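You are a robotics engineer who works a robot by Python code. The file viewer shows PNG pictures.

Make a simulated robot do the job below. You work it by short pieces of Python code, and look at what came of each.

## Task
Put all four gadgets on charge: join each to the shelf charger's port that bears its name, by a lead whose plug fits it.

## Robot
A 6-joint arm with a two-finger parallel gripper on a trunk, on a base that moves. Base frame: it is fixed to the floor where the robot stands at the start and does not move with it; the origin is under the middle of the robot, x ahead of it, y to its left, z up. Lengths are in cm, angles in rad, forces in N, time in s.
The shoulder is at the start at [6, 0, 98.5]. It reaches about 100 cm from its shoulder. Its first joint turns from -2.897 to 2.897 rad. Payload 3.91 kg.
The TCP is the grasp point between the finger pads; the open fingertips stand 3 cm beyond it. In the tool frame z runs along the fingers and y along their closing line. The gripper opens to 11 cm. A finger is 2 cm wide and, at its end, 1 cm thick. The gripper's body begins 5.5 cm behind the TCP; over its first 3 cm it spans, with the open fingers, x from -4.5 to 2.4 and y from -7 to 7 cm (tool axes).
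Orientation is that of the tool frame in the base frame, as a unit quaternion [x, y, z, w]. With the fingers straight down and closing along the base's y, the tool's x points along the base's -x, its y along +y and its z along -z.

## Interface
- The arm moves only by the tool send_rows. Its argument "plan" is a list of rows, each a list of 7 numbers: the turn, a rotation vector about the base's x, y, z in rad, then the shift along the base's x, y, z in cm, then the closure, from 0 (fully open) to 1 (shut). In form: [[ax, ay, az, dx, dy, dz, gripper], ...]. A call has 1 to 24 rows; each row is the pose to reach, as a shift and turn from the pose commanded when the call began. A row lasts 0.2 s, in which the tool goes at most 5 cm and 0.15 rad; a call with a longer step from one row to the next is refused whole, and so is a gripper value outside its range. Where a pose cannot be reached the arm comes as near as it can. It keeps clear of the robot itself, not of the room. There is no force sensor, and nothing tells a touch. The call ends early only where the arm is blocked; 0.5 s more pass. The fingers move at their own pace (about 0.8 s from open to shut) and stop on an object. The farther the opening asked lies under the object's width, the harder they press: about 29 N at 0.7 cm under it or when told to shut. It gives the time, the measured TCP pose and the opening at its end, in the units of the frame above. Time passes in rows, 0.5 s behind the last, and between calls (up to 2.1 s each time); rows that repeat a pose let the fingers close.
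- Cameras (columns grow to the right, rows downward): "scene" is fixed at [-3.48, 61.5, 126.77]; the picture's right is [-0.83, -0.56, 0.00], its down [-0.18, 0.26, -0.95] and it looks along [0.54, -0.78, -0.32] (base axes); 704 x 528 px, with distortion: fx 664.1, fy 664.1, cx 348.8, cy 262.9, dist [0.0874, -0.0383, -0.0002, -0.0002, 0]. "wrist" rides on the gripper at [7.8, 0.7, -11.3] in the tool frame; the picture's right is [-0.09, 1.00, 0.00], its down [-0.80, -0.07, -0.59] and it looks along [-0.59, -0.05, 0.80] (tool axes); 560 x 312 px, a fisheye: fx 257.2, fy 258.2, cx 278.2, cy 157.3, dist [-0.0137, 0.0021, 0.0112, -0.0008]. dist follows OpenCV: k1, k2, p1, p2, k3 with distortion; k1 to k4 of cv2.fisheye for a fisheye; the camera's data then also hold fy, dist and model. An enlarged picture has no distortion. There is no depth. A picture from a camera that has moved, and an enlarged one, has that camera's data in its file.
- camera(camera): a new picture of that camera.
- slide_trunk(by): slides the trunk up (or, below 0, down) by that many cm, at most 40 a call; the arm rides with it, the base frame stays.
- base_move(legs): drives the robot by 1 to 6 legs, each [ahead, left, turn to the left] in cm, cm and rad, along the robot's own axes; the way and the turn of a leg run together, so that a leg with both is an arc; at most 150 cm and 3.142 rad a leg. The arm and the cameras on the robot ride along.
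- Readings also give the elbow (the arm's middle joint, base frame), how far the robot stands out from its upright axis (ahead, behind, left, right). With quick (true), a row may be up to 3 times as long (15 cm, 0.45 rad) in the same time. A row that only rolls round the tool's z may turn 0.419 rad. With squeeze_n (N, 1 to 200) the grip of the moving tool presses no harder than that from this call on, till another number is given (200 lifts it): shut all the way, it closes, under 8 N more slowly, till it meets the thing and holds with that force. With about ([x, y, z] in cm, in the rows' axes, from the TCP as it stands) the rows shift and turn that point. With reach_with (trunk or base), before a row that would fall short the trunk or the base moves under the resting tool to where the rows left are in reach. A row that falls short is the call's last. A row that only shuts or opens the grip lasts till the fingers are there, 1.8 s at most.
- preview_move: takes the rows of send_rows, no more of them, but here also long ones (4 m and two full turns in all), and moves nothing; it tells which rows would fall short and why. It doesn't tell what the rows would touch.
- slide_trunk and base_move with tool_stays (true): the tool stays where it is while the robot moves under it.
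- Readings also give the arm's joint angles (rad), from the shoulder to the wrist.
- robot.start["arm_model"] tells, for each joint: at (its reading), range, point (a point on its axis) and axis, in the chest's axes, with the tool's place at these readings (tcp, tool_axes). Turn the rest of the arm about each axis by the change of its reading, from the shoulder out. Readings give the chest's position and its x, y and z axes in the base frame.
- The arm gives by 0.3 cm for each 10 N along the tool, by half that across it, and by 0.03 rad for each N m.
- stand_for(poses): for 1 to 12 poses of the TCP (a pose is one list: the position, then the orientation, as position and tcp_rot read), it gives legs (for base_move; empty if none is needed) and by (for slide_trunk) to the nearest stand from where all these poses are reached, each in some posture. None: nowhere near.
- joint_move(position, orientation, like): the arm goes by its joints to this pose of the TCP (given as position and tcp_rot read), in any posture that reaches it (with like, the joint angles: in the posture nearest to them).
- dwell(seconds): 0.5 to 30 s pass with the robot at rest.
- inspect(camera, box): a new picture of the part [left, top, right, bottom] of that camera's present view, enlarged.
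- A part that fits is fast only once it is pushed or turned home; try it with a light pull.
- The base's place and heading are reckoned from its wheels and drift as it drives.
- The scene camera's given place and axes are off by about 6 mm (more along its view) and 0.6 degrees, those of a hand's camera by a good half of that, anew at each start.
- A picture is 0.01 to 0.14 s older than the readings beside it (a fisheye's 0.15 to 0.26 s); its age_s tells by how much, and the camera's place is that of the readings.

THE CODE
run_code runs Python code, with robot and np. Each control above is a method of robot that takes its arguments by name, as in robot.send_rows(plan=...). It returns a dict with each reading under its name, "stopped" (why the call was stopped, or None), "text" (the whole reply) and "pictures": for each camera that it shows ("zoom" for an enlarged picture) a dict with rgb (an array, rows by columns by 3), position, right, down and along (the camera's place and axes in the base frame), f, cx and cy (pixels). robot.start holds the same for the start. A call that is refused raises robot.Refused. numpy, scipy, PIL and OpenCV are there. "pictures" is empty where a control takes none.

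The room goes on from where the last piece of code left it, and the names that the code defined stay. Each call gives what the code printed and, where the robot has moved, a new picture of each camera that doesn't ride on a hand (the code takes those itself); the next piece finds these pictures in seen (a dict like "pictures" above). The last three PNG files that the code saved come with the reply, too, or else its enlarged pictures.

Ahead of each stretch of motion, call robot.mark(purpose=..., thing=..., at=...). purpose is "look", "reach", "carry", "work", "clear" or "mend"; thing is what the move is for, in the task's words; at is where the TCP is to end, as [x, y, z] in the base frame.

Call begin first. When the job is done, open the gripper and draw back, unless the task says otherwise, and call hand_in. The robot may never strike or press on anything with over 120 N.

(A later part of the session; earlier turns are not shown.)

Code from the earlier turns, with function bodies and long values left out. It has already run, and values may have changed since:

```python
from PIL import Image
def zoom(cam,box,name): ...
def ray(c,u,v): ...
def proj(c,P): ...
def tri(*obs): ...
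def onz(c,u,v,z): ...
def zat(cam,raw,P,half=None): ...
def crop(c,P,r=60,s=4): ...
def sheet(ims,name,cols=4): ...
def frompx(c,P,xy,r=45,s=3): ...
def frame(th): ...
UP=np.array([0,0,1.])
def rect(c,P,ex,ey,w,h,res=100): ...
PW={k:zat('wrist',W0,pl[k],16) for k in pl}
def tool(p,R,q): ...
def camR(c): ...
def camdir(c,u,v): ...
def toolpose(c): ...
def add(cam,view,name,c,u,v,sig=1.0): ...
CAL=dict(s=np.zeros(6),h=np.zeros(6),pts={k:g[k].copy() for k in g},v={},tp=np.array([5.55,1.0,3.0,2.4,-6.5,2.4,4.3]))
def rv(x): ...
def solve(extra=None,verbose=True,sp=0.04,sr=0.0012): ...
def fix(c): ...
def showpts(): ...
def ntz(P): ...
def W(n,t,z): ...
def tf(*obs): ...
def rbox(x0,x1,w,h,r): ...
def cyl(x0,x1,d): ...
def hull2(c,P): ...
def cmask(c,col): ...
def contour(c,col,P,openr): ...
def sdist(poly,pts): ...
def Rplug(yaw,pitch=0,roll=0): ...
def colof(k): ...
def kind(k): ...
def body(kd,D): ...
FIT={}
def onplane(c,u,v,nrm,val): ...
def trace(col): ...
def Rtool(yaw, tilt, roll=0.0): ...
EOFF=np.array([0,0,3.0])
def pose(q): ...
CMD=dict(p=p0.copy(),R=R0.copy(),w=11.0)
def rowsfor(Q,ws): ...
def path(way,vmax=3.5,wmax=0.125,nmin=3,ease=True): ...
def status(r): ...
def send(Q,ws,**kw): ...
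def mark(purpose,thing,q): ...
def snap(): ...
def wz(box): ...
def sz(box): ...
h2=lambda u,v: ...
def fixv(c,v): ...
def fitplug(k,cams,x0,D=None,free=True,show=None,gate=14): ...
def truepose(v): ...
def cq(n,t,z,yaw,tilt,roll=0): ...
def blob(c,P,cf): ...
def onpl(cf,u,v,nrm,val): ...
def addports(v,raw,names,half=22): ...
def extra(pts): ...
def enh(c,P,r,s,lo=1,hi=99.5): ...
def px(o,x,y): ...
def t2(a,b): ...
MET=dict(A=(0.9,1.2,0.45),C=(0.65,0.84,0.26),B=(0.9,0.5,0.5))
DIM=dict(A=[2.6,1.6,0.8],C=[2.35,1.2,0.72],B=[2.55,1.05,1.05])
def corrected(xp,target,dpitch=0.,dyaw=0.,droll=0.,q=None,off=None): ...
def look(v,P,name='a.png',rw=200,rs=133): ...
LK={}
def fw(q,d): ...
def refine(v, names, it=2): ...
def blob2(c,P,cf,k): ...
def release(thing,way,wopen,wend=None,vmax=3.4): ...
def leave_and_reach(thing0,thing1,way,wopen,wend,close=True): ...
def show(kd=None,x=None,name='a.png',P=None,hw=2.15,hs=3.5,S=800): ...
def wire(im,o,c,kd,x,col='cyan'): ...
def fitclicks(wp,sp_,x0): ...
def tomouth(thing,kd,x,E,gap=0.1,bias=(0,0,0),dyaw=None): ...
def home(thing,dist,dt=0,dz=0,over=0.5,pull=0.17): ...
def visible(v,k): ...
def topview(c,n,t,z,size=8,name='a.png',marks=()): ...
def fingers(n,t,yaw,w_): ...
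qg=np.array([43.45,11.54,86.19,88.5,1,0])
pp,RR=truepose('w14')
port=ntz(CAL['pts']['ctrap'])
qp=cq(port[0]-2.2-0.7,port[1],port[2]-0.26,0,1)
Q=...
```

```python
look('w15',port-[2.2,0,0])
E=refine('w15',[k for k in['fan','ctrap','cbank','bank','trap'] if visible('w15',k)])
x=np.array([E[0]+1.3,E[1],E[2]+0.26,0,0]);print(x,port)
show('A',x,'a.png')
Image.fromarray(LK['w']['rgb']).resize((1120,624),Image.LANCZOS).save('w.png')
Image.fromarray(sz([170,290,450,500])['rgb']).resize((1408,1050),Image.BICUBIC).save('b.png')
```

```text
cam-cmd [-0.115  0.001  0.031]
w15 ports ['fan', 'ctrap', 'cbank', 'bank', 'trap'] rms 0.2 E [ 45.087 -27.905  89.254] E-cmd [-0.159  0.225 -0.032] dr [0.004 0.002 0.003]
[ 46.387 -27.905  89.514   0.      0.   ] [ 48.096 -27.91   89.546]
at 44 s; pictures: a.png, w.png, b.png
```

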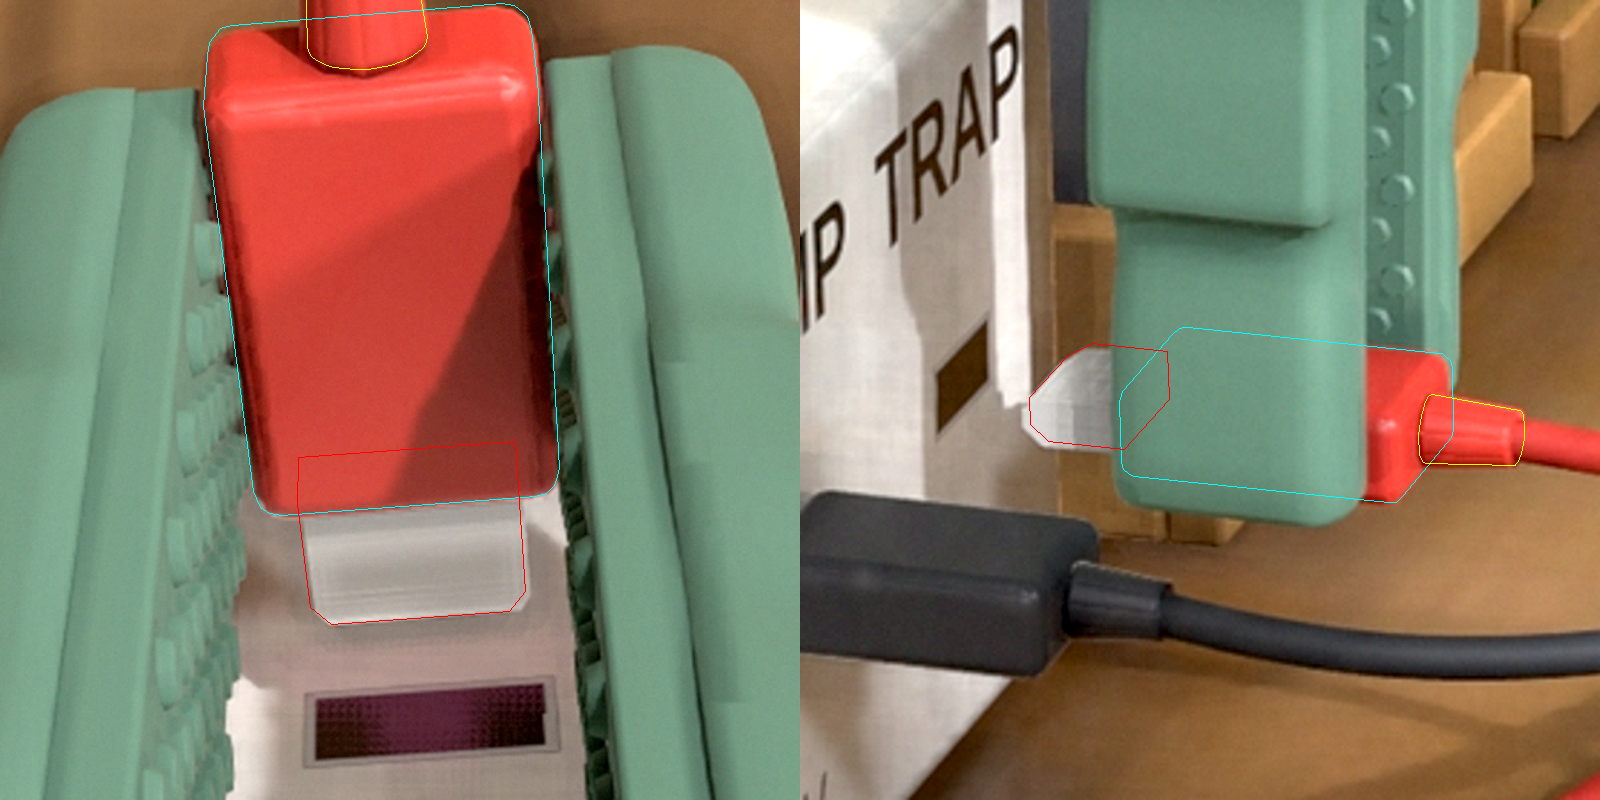

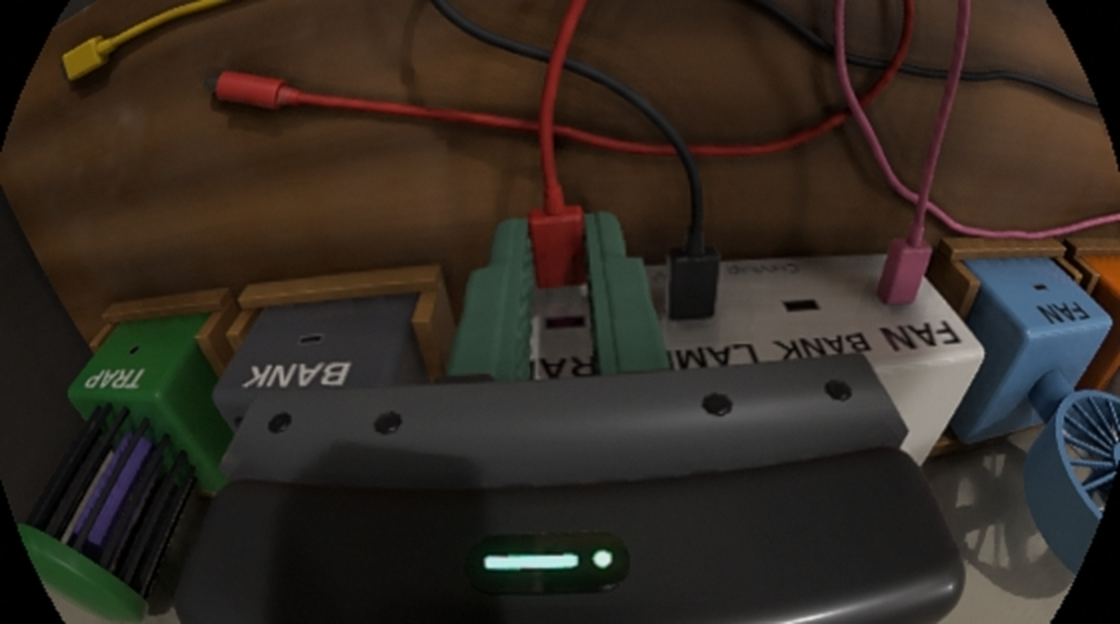

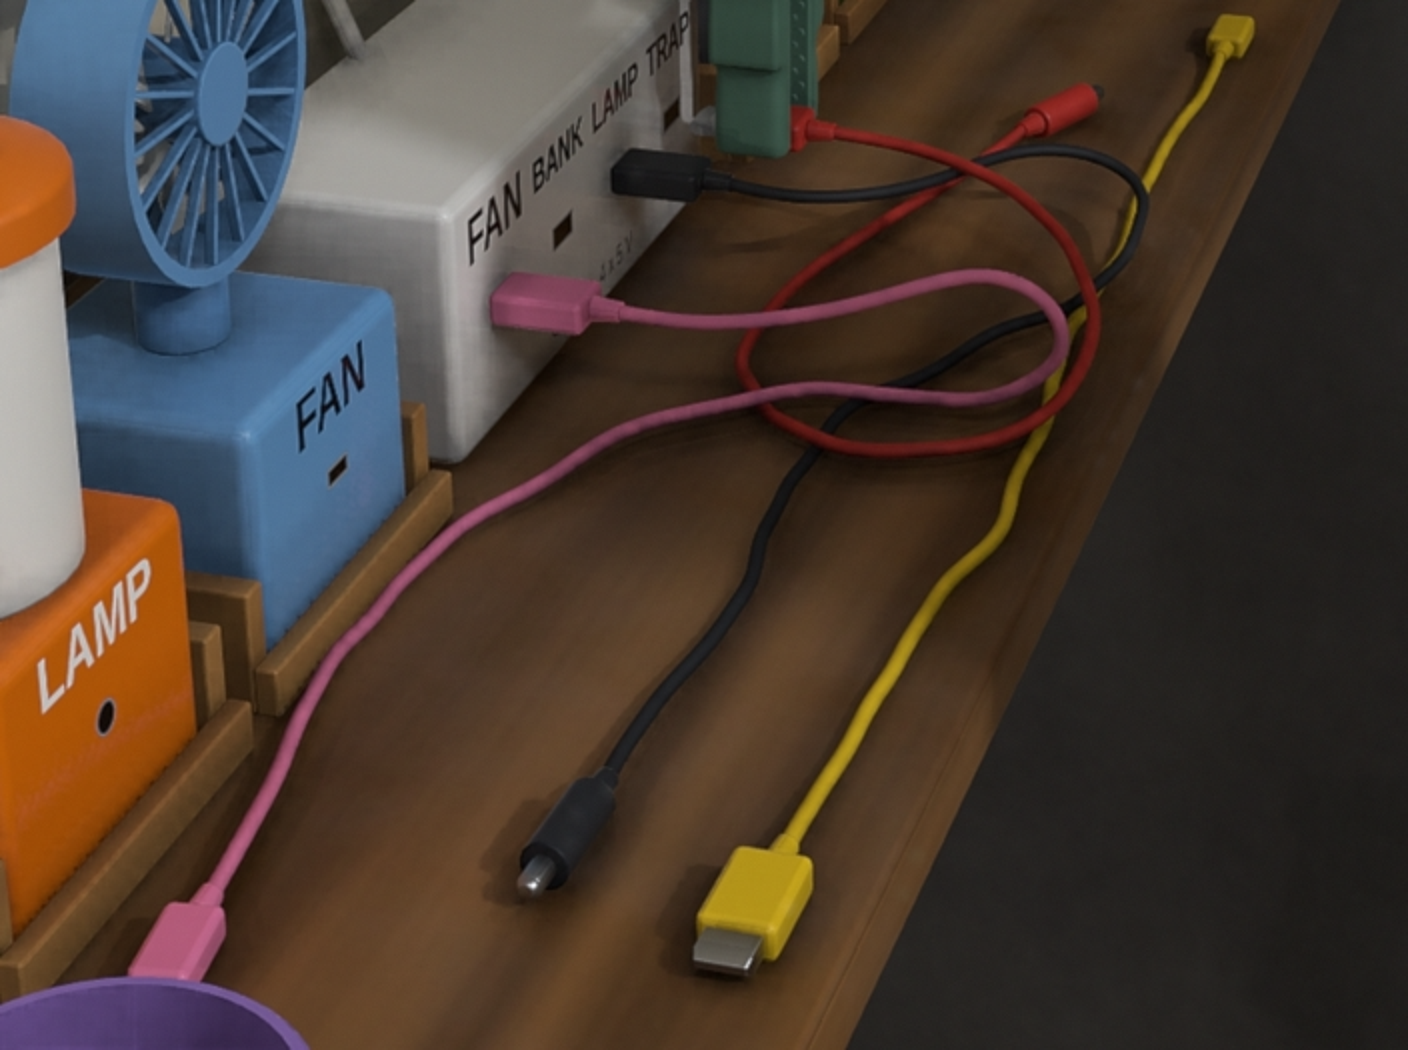

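```python
def home(thing,dist,dt=0,dz=0,over=0.5,pull=0.15,dang=(0,0,0)):
    q0=CMD['q']+[0,dt,dz,*dang]
    mark('work',thing,fw(q0,dist))
    n=int(np.ceil((dist+over-0.15)/0.4))
    ds=list(np.linspace(0.15,dist+over,n+1))+[dist+over]
    r=send([fw(q0,d) for d in ds],0)
    if r['stopped']:return r
    mark('work',thing+', light pull',fw(q0,dist-pull))
    return send([fw(q0,dist+0.1),fw(q0,dist-pull)],0)
r=home('red lead into the charger port TRAP',1.63,-0.02,0.05)
```

```text
t 45.5 E [ 46.83  -27.784  89.38 ] dp [-0.503  0.344  0.044] dr [0.008 0.014 0.   ] w 1.59 stop None J [0.117, 0.613, 0.0, 1.529, 0.009, 1.0, -0.438] trunk [-40.0, 14.0]
t 46.1 E [ 46.825 -27.786  89.36 ] dp [0.106 0.347 0.024] dr [0.006 0.002 0.003] w 1.59 stop None J [0.122, 0.606, 0.0, 1.539, 0.014, 0.983, -0.445] trunk [-40.0, 14.0]
at 46 s; pictures: scene
```

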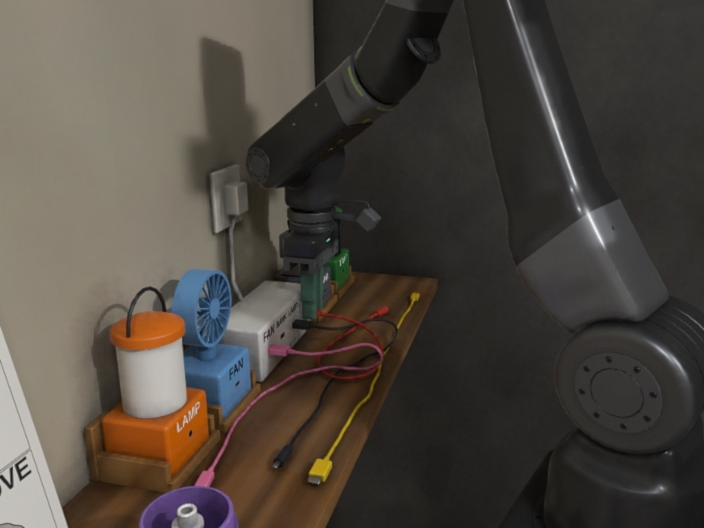

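```python
look('w16',port-[1.5,0,0])
E=refine('w16',[k for k in['fan','cbank','bank','trap'] if visible('w16',k)])
show('A',np.concatenate([port,[0,0]]),'a.png')
P=W(*onpl(fix(LK['s']),384,311,UP,86.55));print(ntz(P))
a=zat('wrist',fixv(LK['w'],'w16'),P,40);b=zat('scene',fix(LK['s']),P);ca=fixv(a,'w16')
topview(ca,*ntz(P),size=10,name='b.png')
```

```text
cam-cmd [-0.021  0.173  0.039]
w16 ports ['fan', 'cbank', 'bank', 'trap'] rms 0.09 E [ 46.781 -27.937  89.327] E-cmd [ 0.055  0.213 -0.009] dr [ 0.005 -0.     0.003]
[ 38.293 -38.971  86.55 ]
at 46 s; pictures: a.png, b.png
```

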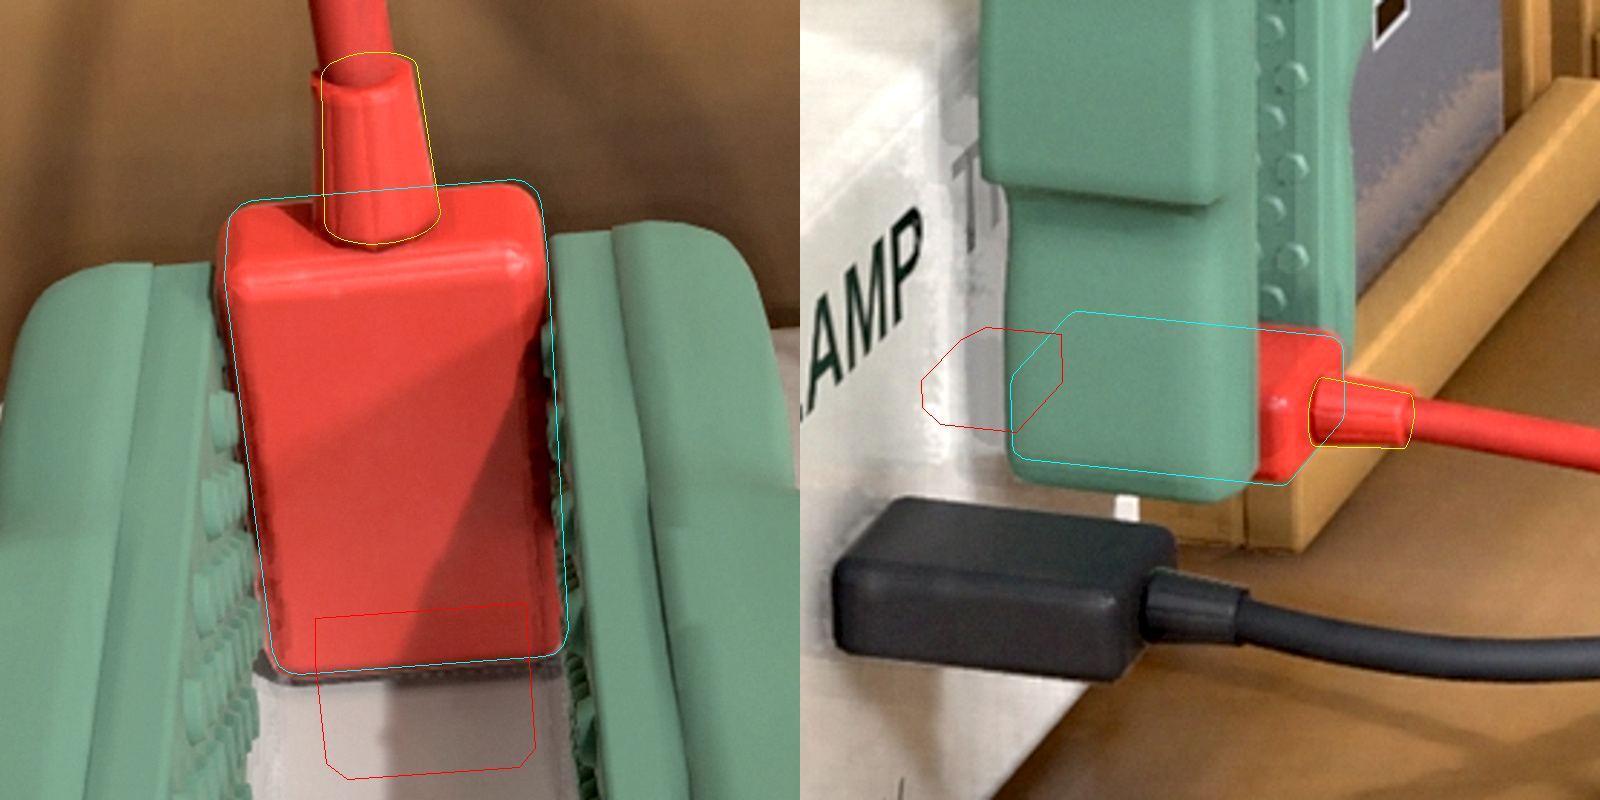

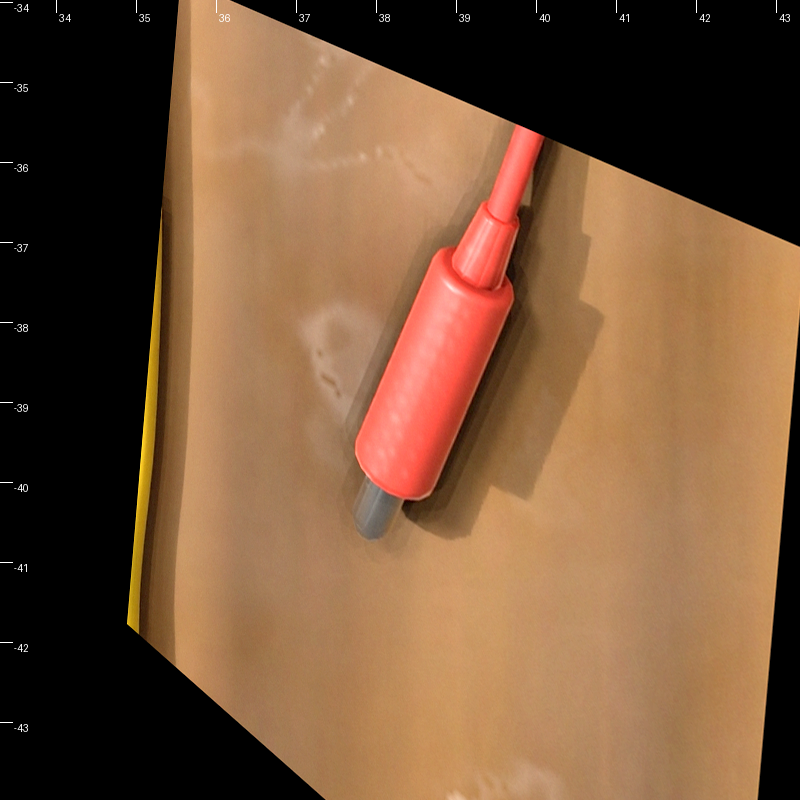

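```python
ims=[]
DIM['B']=[2.6,1.08,1.08]
xr=fitplug('redS',[ca,fix(b)],np.array([38.2,-39.8,86.57,np.radians(-113)]),show=ims,gate=14)
sheet(ims,'a.png')
```

```text
redS [ 38.218 -39.783  86.501] -113.0 [2.58  1.077 1.08 ] bottom 85.963
at 46 s; pictures: a.png
```

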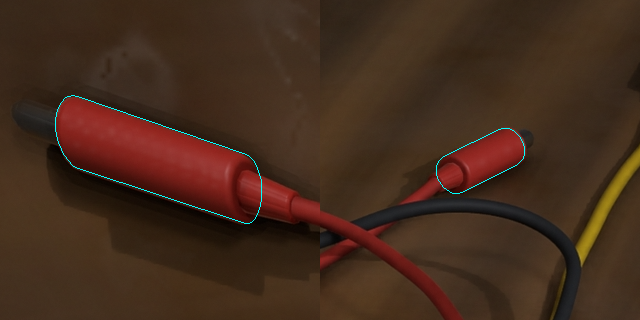

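```python
OFF=np.array([-0.07,0.22,-0.01])
def graspq(x,back,tilt,zsh=86.0,clear=0.08):
    yaw=np.degrees(x[3]);return cq(x[0]-back*np.cos(x[3]),x[1]-back*np.sin(x[3]),zsh+clear+np.sin(np.radians(tilt)),yaw,tilt)
def above(q,h,k=0.35):
    y=np.radians(q[3]);return q+[-k*h*np.cos(y),-k*h*np.sin(y),h,0,0,0]
qg=graspq(xr,1.15,24);print(qg)
way=[cq(41.8,-33.5,95,-55,13),above(qg,4.5,0.25)+[0,0,0,5,-1,0],above(qg,1.5),qg]
q,up,Q,k=release('',way,2.8);print(len(Q),robot.preview_move(plan=rowsfor(Q[:24],[2.8]*24))['text'])
r=leave_and_reach('red lead','red lead, round plug',way,2.8,2.3)
```

```text
[  38.739  -38.945   86.497 -113.039   24.       0.   ]
21 every row is in reach
t 47.1 E [ 46.576 -27.988  89.24 ] dp [-0.149  0.146 -0.096] dr [0.005 0.    0.   ] w 2.77 stop None J [0.124, 0.604, 0.0, 1.545, 0.014, 0.977, -0.449] trunk [-40.0, 14.0]
21
t 52.4 E [ 38.735 -38.705  86.57 ] dp [-0.006  0.242  0.073] dr [-0.001 -0.001  0.001] w 0.94 stop None J [0.222, 0.661, 0.0, 1.738, -0.609, 0.78, 1.887] trunk [-40.0, 14.0]
at 52 s; pictures: scene
```

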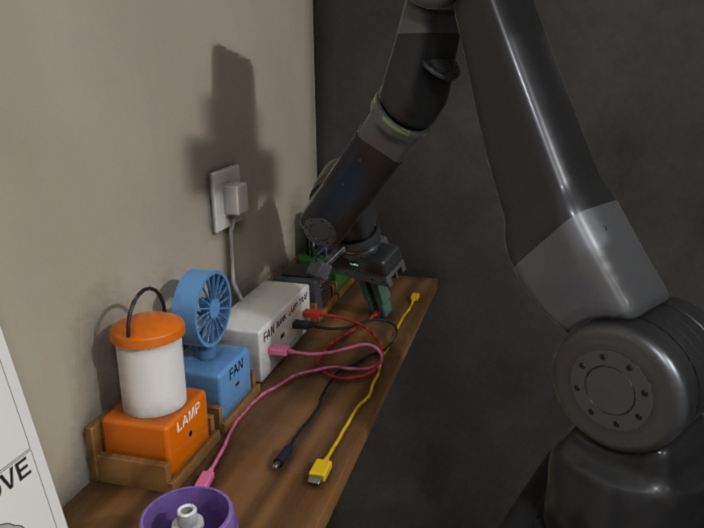

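```python
look('w17',(38.6,-38.9,86.55))
Image.fromarray(LK['w']['rgb']).resize((1120,624),Image.LANCZOS).save('w.png')
pp,RR=truepose('w17');print(ntz(pp+RR@EOFF),CMD['q'])
show('B',np.concatenate([xr[:4],[0]]),'a.png')
```

```text
cam-cmd [-0.104  0.298  0.022]
[ 38.622 -38.641  86.519] [  38.739  -38.945   86.497 -113.039   24.       0.   ]
at 52 s; pictures: w.png, a.png
```

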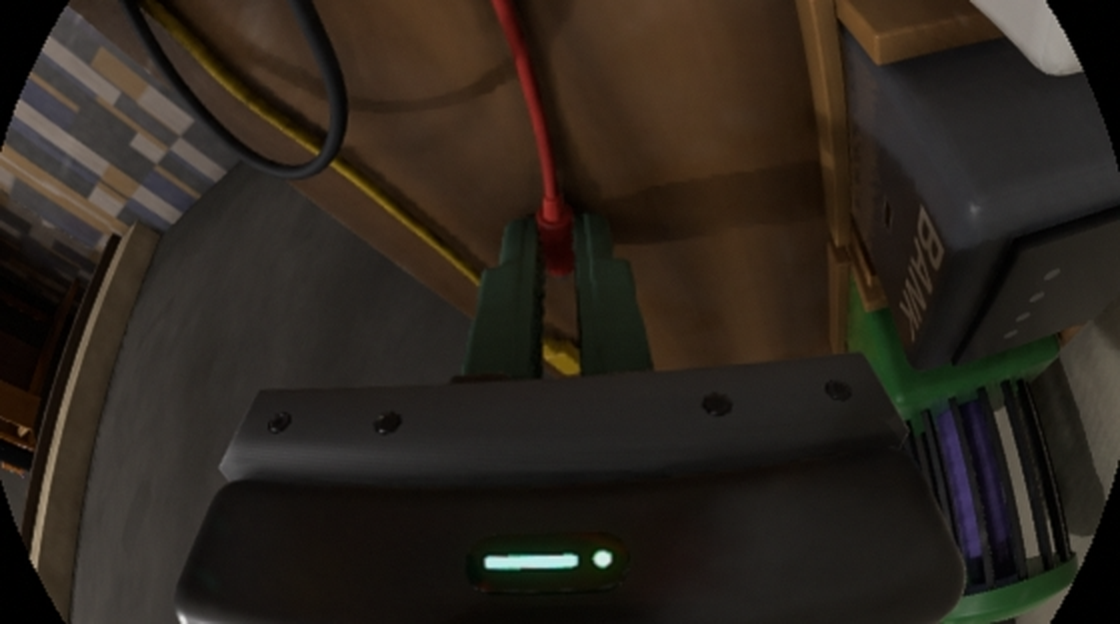

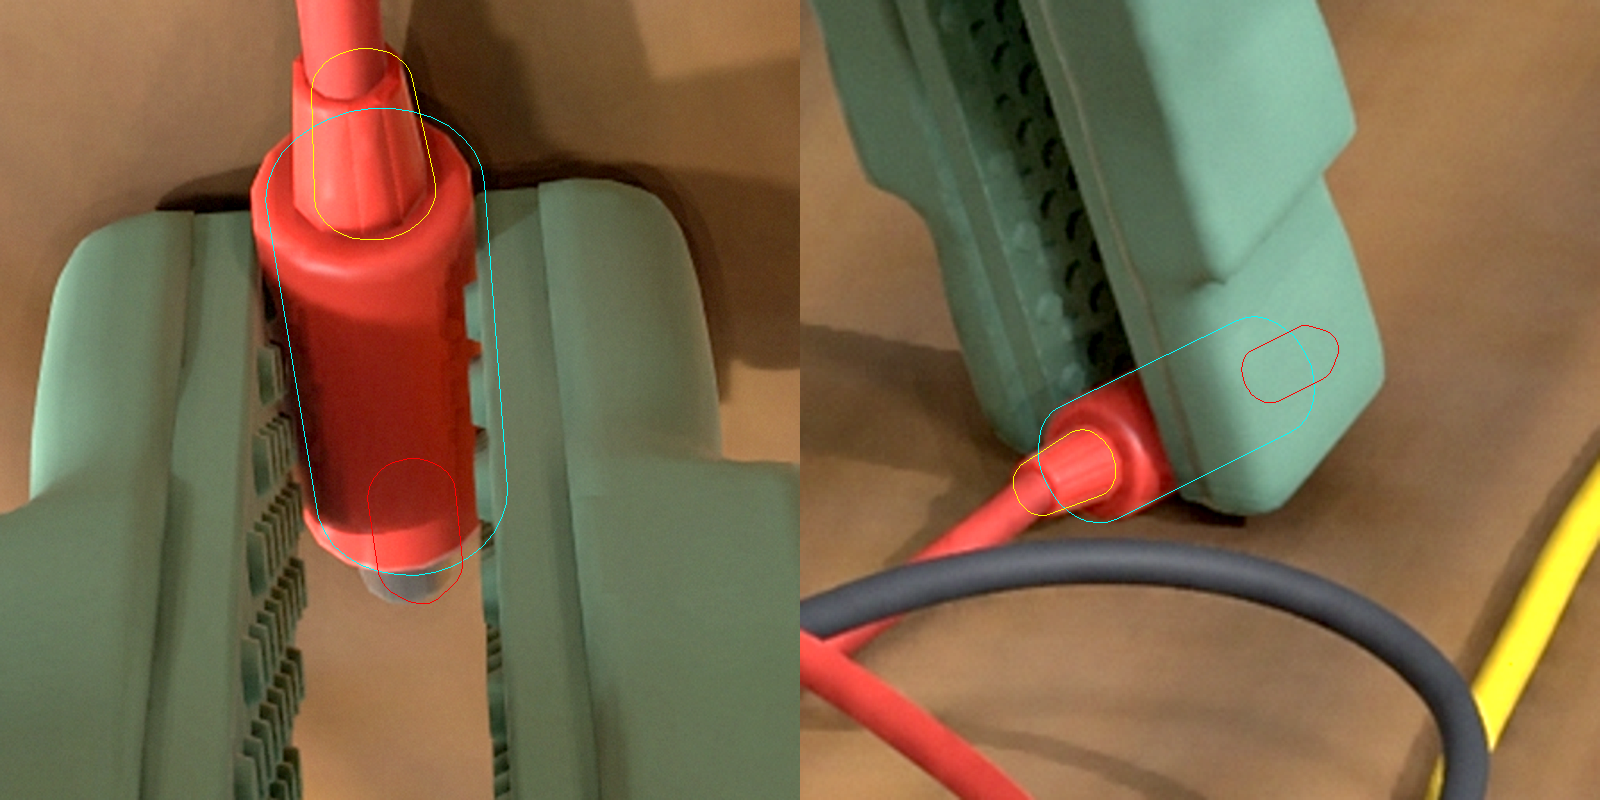

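```python
port=ntz(CAL['pts']['trap'])
qp=cq(port[0]-2.1-0.8,port[1],port[2],0,24)
mark('carry','red lead to the TRAP gadget',qp)
Q=path([cq(38.9,-40.5,89.3,-102,24),cq(40.0,-45.5,90.8,-58,24),cq(42.8,-48.6,90.2,-12,24),qp],vmax=2.5)
print(len(Q),robot.preview_move(plan=rowsfor(Q[:24],[0]*24))['text'])
r=send(Q,0)
```

```text
19 every row is in reach
t 56.6 E [ 45.164 -48.829  89.46 ] dp [-0.063  0.246 -0.097] dr [ 0.006 -0.     0.003] w 0.94 stop None J [0.583, 0.759, 0.0, 1.246, 0.419, 0.913, -1.119] trunk [-40.0, 14.0]
at 57 s; pictures: scene
```

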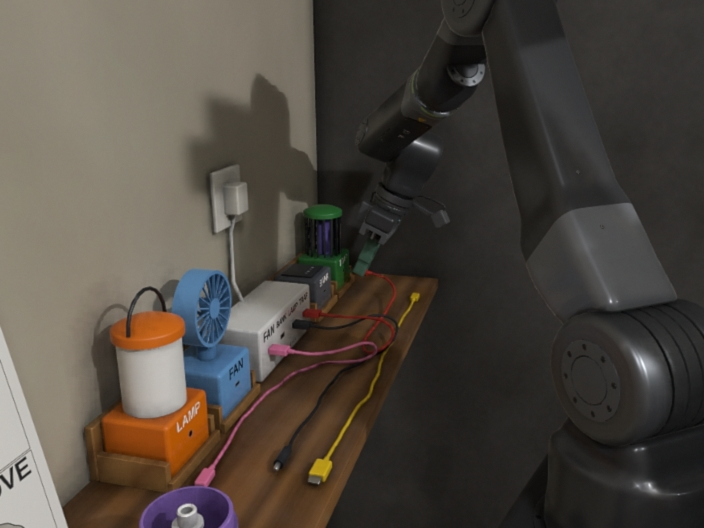

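```python
look('w18',port-[2.2,0,0])
E=refine('w18',[k for k in['cbank','bank','trap'] if visible('w18',k)])
MET['B']=(0.9,0.55,0.55);DIM['B']=[2.55,1.05,1.05]
x=np.array([E[0]+1.2,E[1],E[2],0,0]);print(x,port)
show('B',x,'a.png')
Image.fromarray(LK['w']['rgb']).resize((1120,624),Image.LANCZOS).save('w.png')
Image.fromarray(sz([170,270,470,495])['rgb']).resize((1408,1050),Image.BICUBIC).save('b.png')
```

```text
cam-cmd [-0.132  0.132 -0.001]
w18 ports ['bank', 'trap'] rms 0.26 E [ 45.1   -49.014  89.504] E-cmd [-0.126  0.081 -0.052] dr [ 0.004  0.001 -0.001]
[ 46.3   -49.014  89.504   0.      0.   ] [ 48.056 -48.875  89.546]
at 57 s; pictures: a.png, w.png, b.png
```

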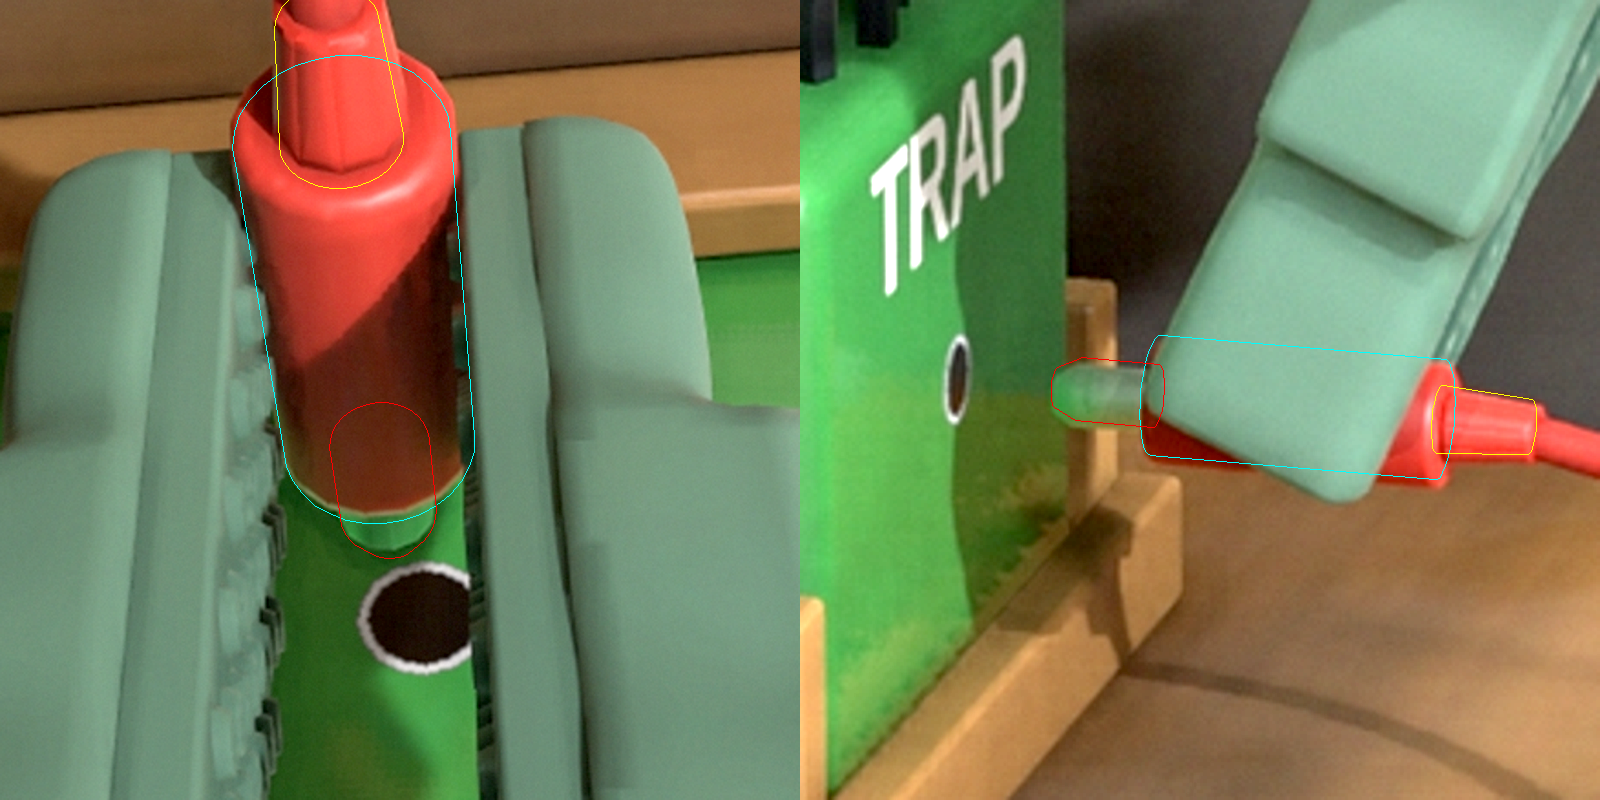

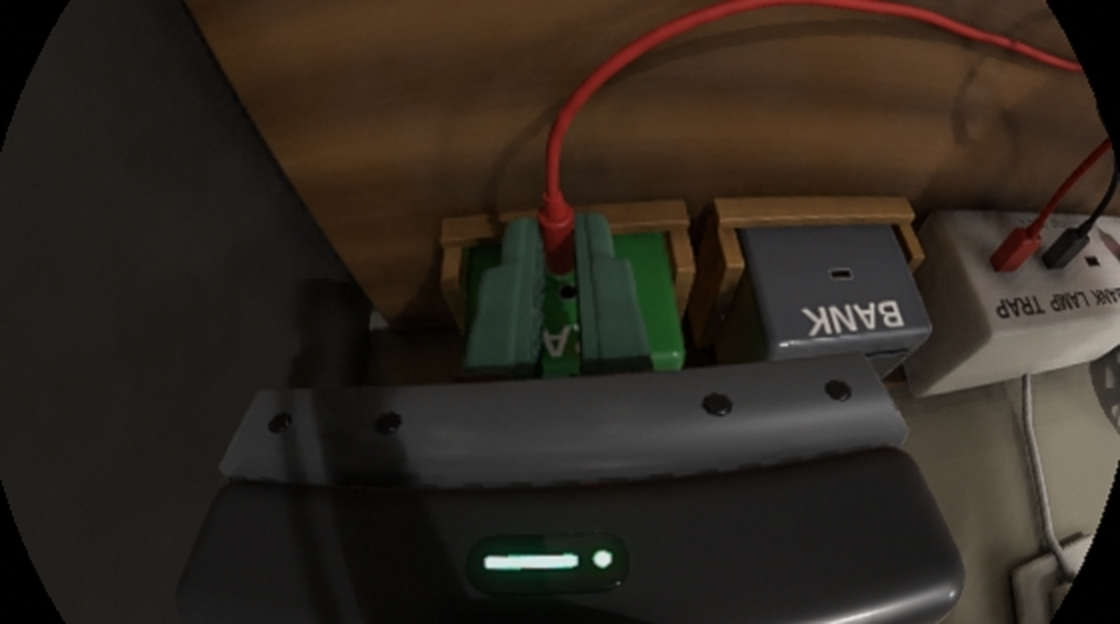

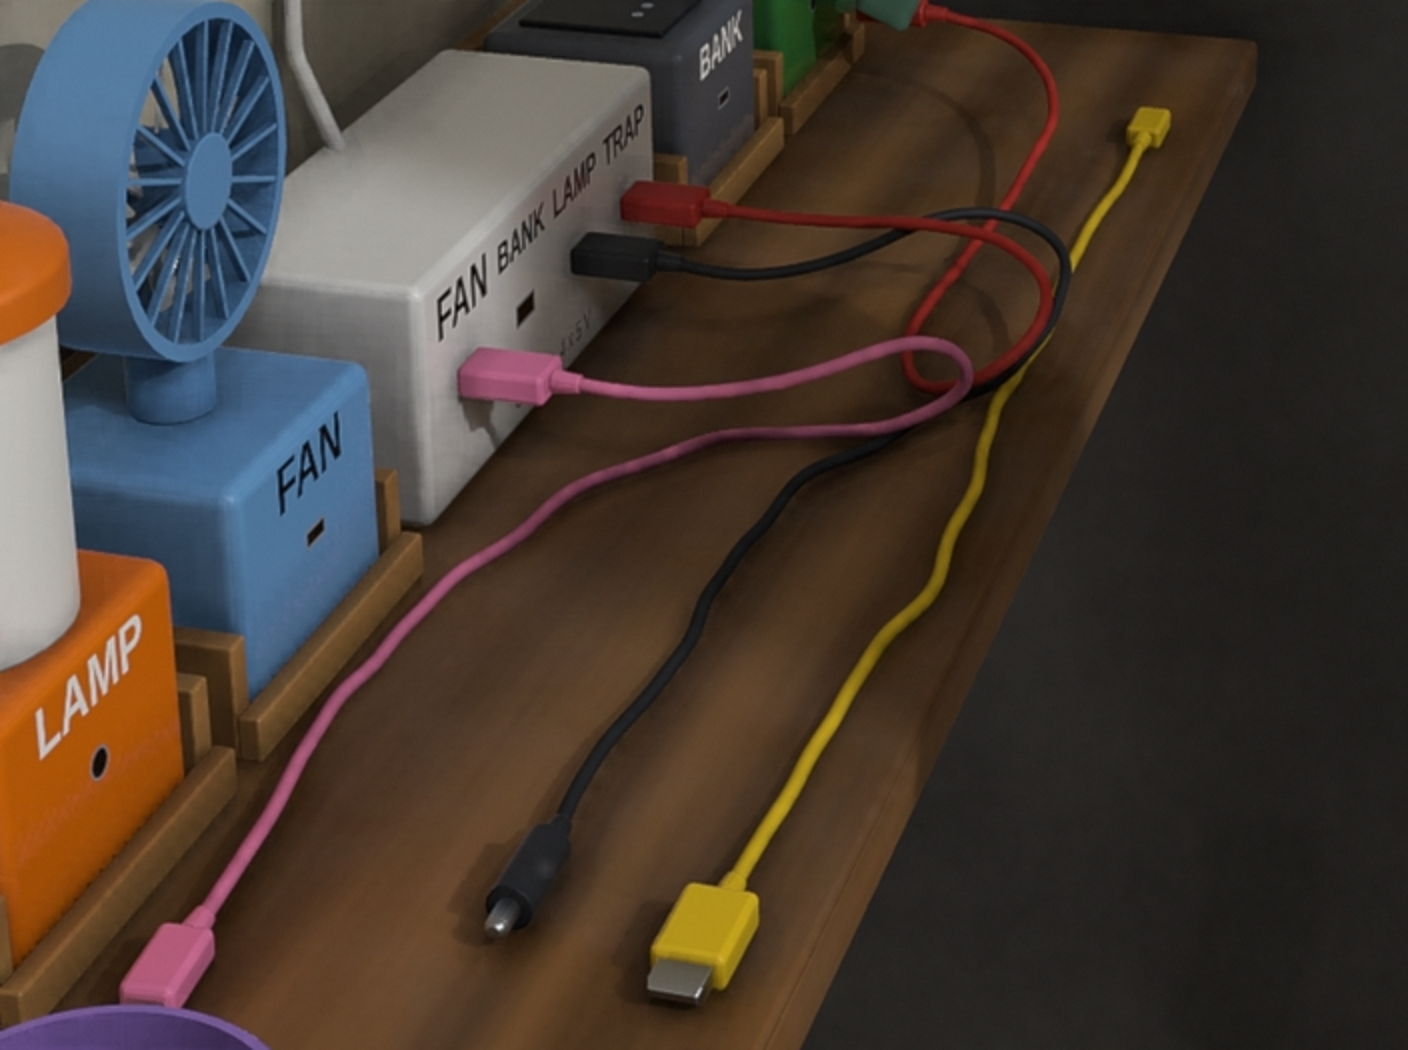

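```python
def disp(P):
    o=[]
    for c,o_,dx in((LK['cw'],LK['o1'],0),(LK['cs'],LK['o2'],LK['S'])):
        u,v=proj(c,W(*P))[0];o.append((round((u-o_[0]+.5)*o_[2]-.5+dx),round((v-o_[1]+.5)*o_[2]-.5)))
    return o
print('port shows at',disp(port))
x=np.array([46.29,-49.02,89.455,0,0])
r=tomouth('red lead into the TRAP gadget','B',x,E)
```

```text
port shows at [(424, 616), (958, 380)]
[ 45.992 -48.95   89.647   0.     24.      0.   ] [ 45.226 -49.095  89.556   0.     24.      0.   ]
t 58.5 E [ 46.069 -48.682  89.562] dp [ 0.071  0.249 -0.088] dr [ 0.007 -0.002  0.001] w 0.94 stop None J [0.569, 0.763, 0.0, 1.237, 0.414, 0.911, -1.1] trunk [-40.0, 14.0]
at 59 s; pictures: scene
```

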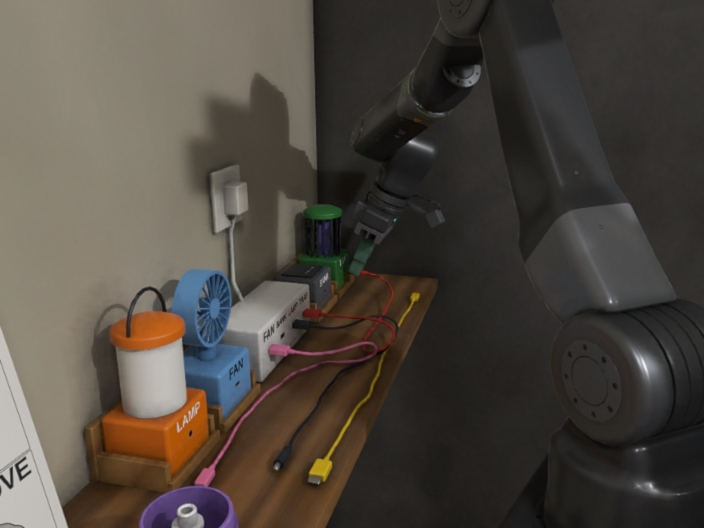

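```python
look('w19',port-[1.8,0,0])
E=refine('w19',[k for k in['cbank','bank'] if visible('w19',k)])
show('B',np.concatenate([port-[1.0,0,0],[0,0]]),'a.png');print(disp(port))
show(name='b.png',P=port-[0.3,0,0],hw=0.9,hs=1.2);print(disp(port))
```

```text
cam-cmd [-0.016  0.298 -0.05 ]
w19 ports ['bank'] rms 0.07 E [ 45.967 -48.825  89.505] E-cmd [-0.025  0.125 -0.142] dr [0.003 0.    0.001]
[(423, 583), (1002, 383)]
[(410, 476), (1105, 392)]
at 59 s; pictures: a.png, b.png
```

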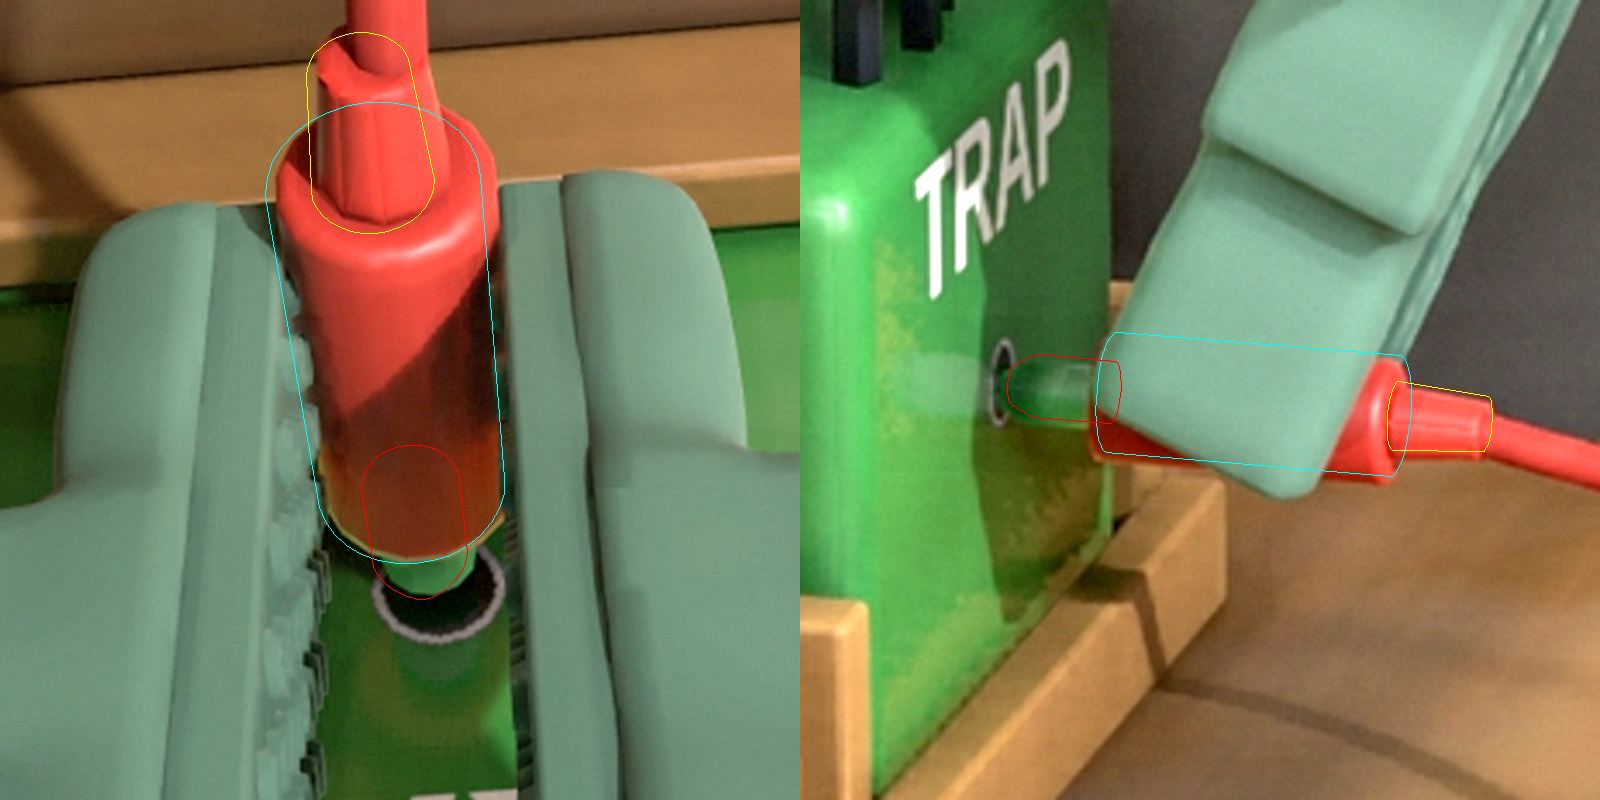

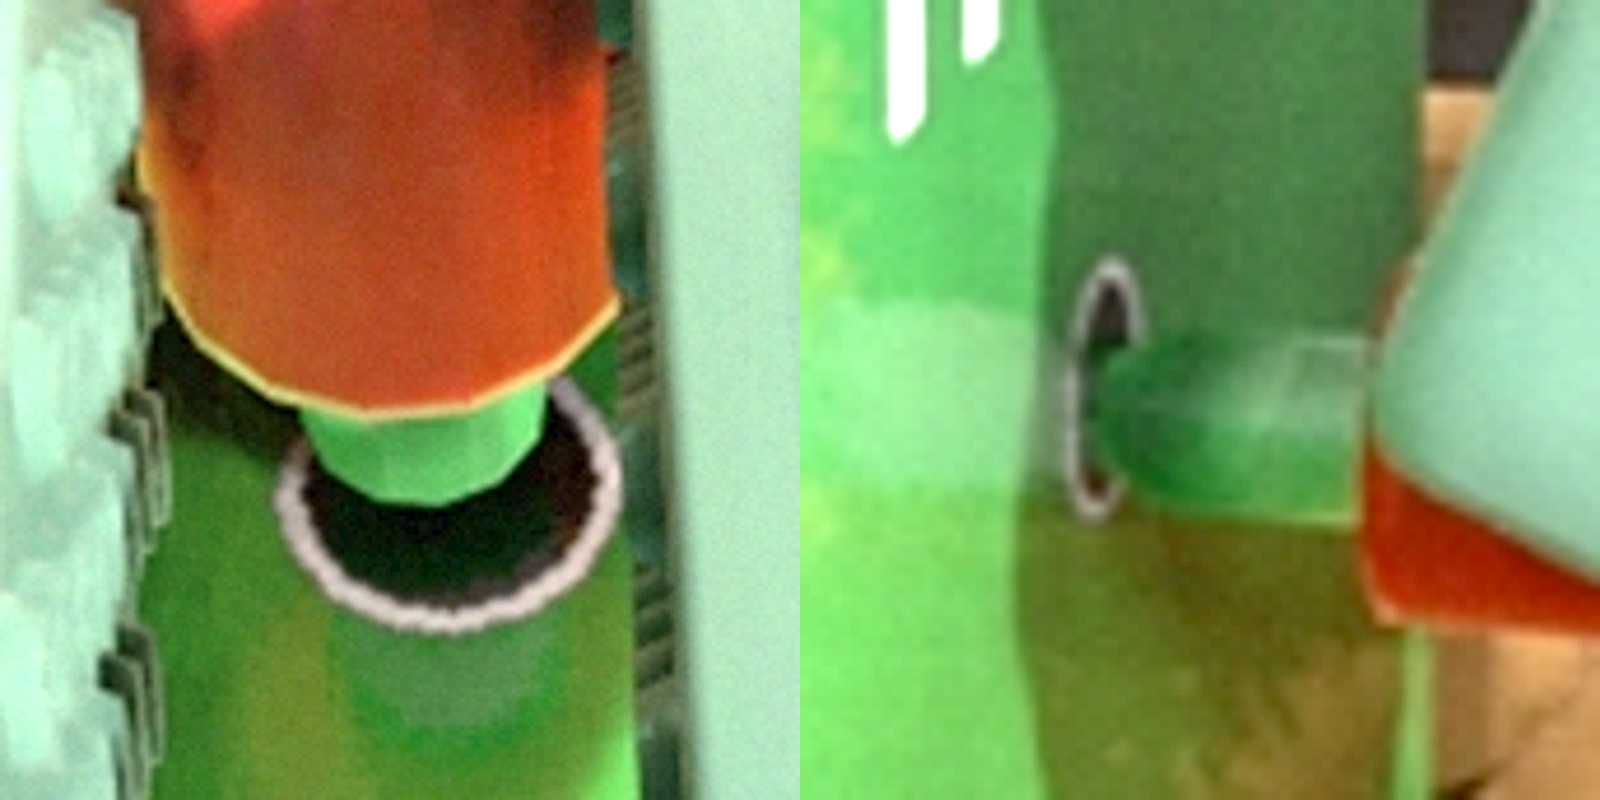

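```python
def home(thing,dist,dt=0,dz=0,over=0.5,pull=0.15,first=0.15):
    q0=CMD['q']+[0,dt,dz,0,0,0]
    mark('work',thing,fw(q0,dist))
    n=int(np.ceil((dist+over-first)/0.4))
    ds=list(np.linspace(first,dist+over,n+1))+[dist+over]
    r=send([fw(q0,d) for d in ds],0)
    if r['stopped']:return r
    mark('work',thing+', light pull',fw(q0,dist-pull))
    return send([fw(q0,dist+0.1),fw(q0,dist-pull)],0)
r=home('red lead into the TRAP gadget',0.98,0.045,0.07,over=0.45,first=0.05)
```

```text
t 59.9 E [ 47.069 -48.796  89.609] dp [-0.331  0.101 -0.098] dr [ 0.005  0.008 -0.004] w 0.94 stop None J [0.548, 0.773, 0.0, 1.215, 0.393, 0.916, -1.063] trunk [-40.0, 14.0]
t 60.7 E [ 46.995 -48.622  89.672] dp [ 0.167  0.271 -0.048] dr [ 0.005 -0.002  0.   ] w 0.94 stop None J [0.557, 0.77, 0.0, 1.223, 0.41, 0.913, -1.086] trunk [-40.0, 14.0]
at 61 s; pictures: scene
```

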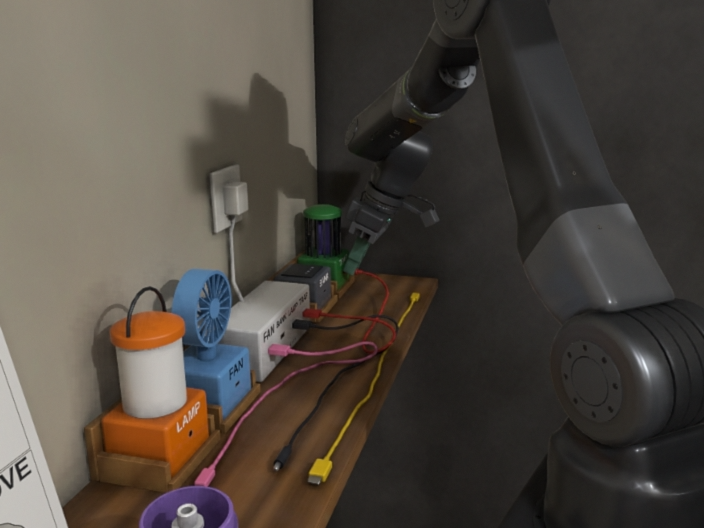

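```python
look('w20',port-[1.4,0,0])
E=refine('w20',[k for k in['cbank','bank'] if visible('w20',k)])
show('B',np.concatenate([port,[0,0]]),'a.png');print(disp(port))
show(name='b.png',P=port-[0.3,0,0],hw=1.2,hs=1.6);print(disp(port))
P=W(*onpl(fix(LK['s']),415,297,UP,86.5));print(ntz(P))
b=zat('scene',fix(LK['s']),P)
ims=[];xy=fitplug('yelS',[fix(b),fixv(PW['yelS'],'w0')],FIT['yelS'],show=ims)
ims.append(Image.fromarray(sz([290,195,406,283])['rgb']));sheet(ims,'c.png',3)
```

```text
cam-cmd [ 0.1    0.303 -0.03 ]
w20 ports ['bank'] rms 0.06 E [ 46.958 -48.775  89.641] E-cmd [ 0.136  0.131 -0.076] dr [ 0.002 -0.002  0.   ]
[(421, 551), (1047, 387)]
[(410, 458), (1130, 394)]
[ 34.636 -46.83   86.5  ]
yelS [ 34.739 -48.324  86.336] -90.0 [2.386 1.228 0.783] bottom 85.944
at 61 s; pictures: a.png, b.png
```

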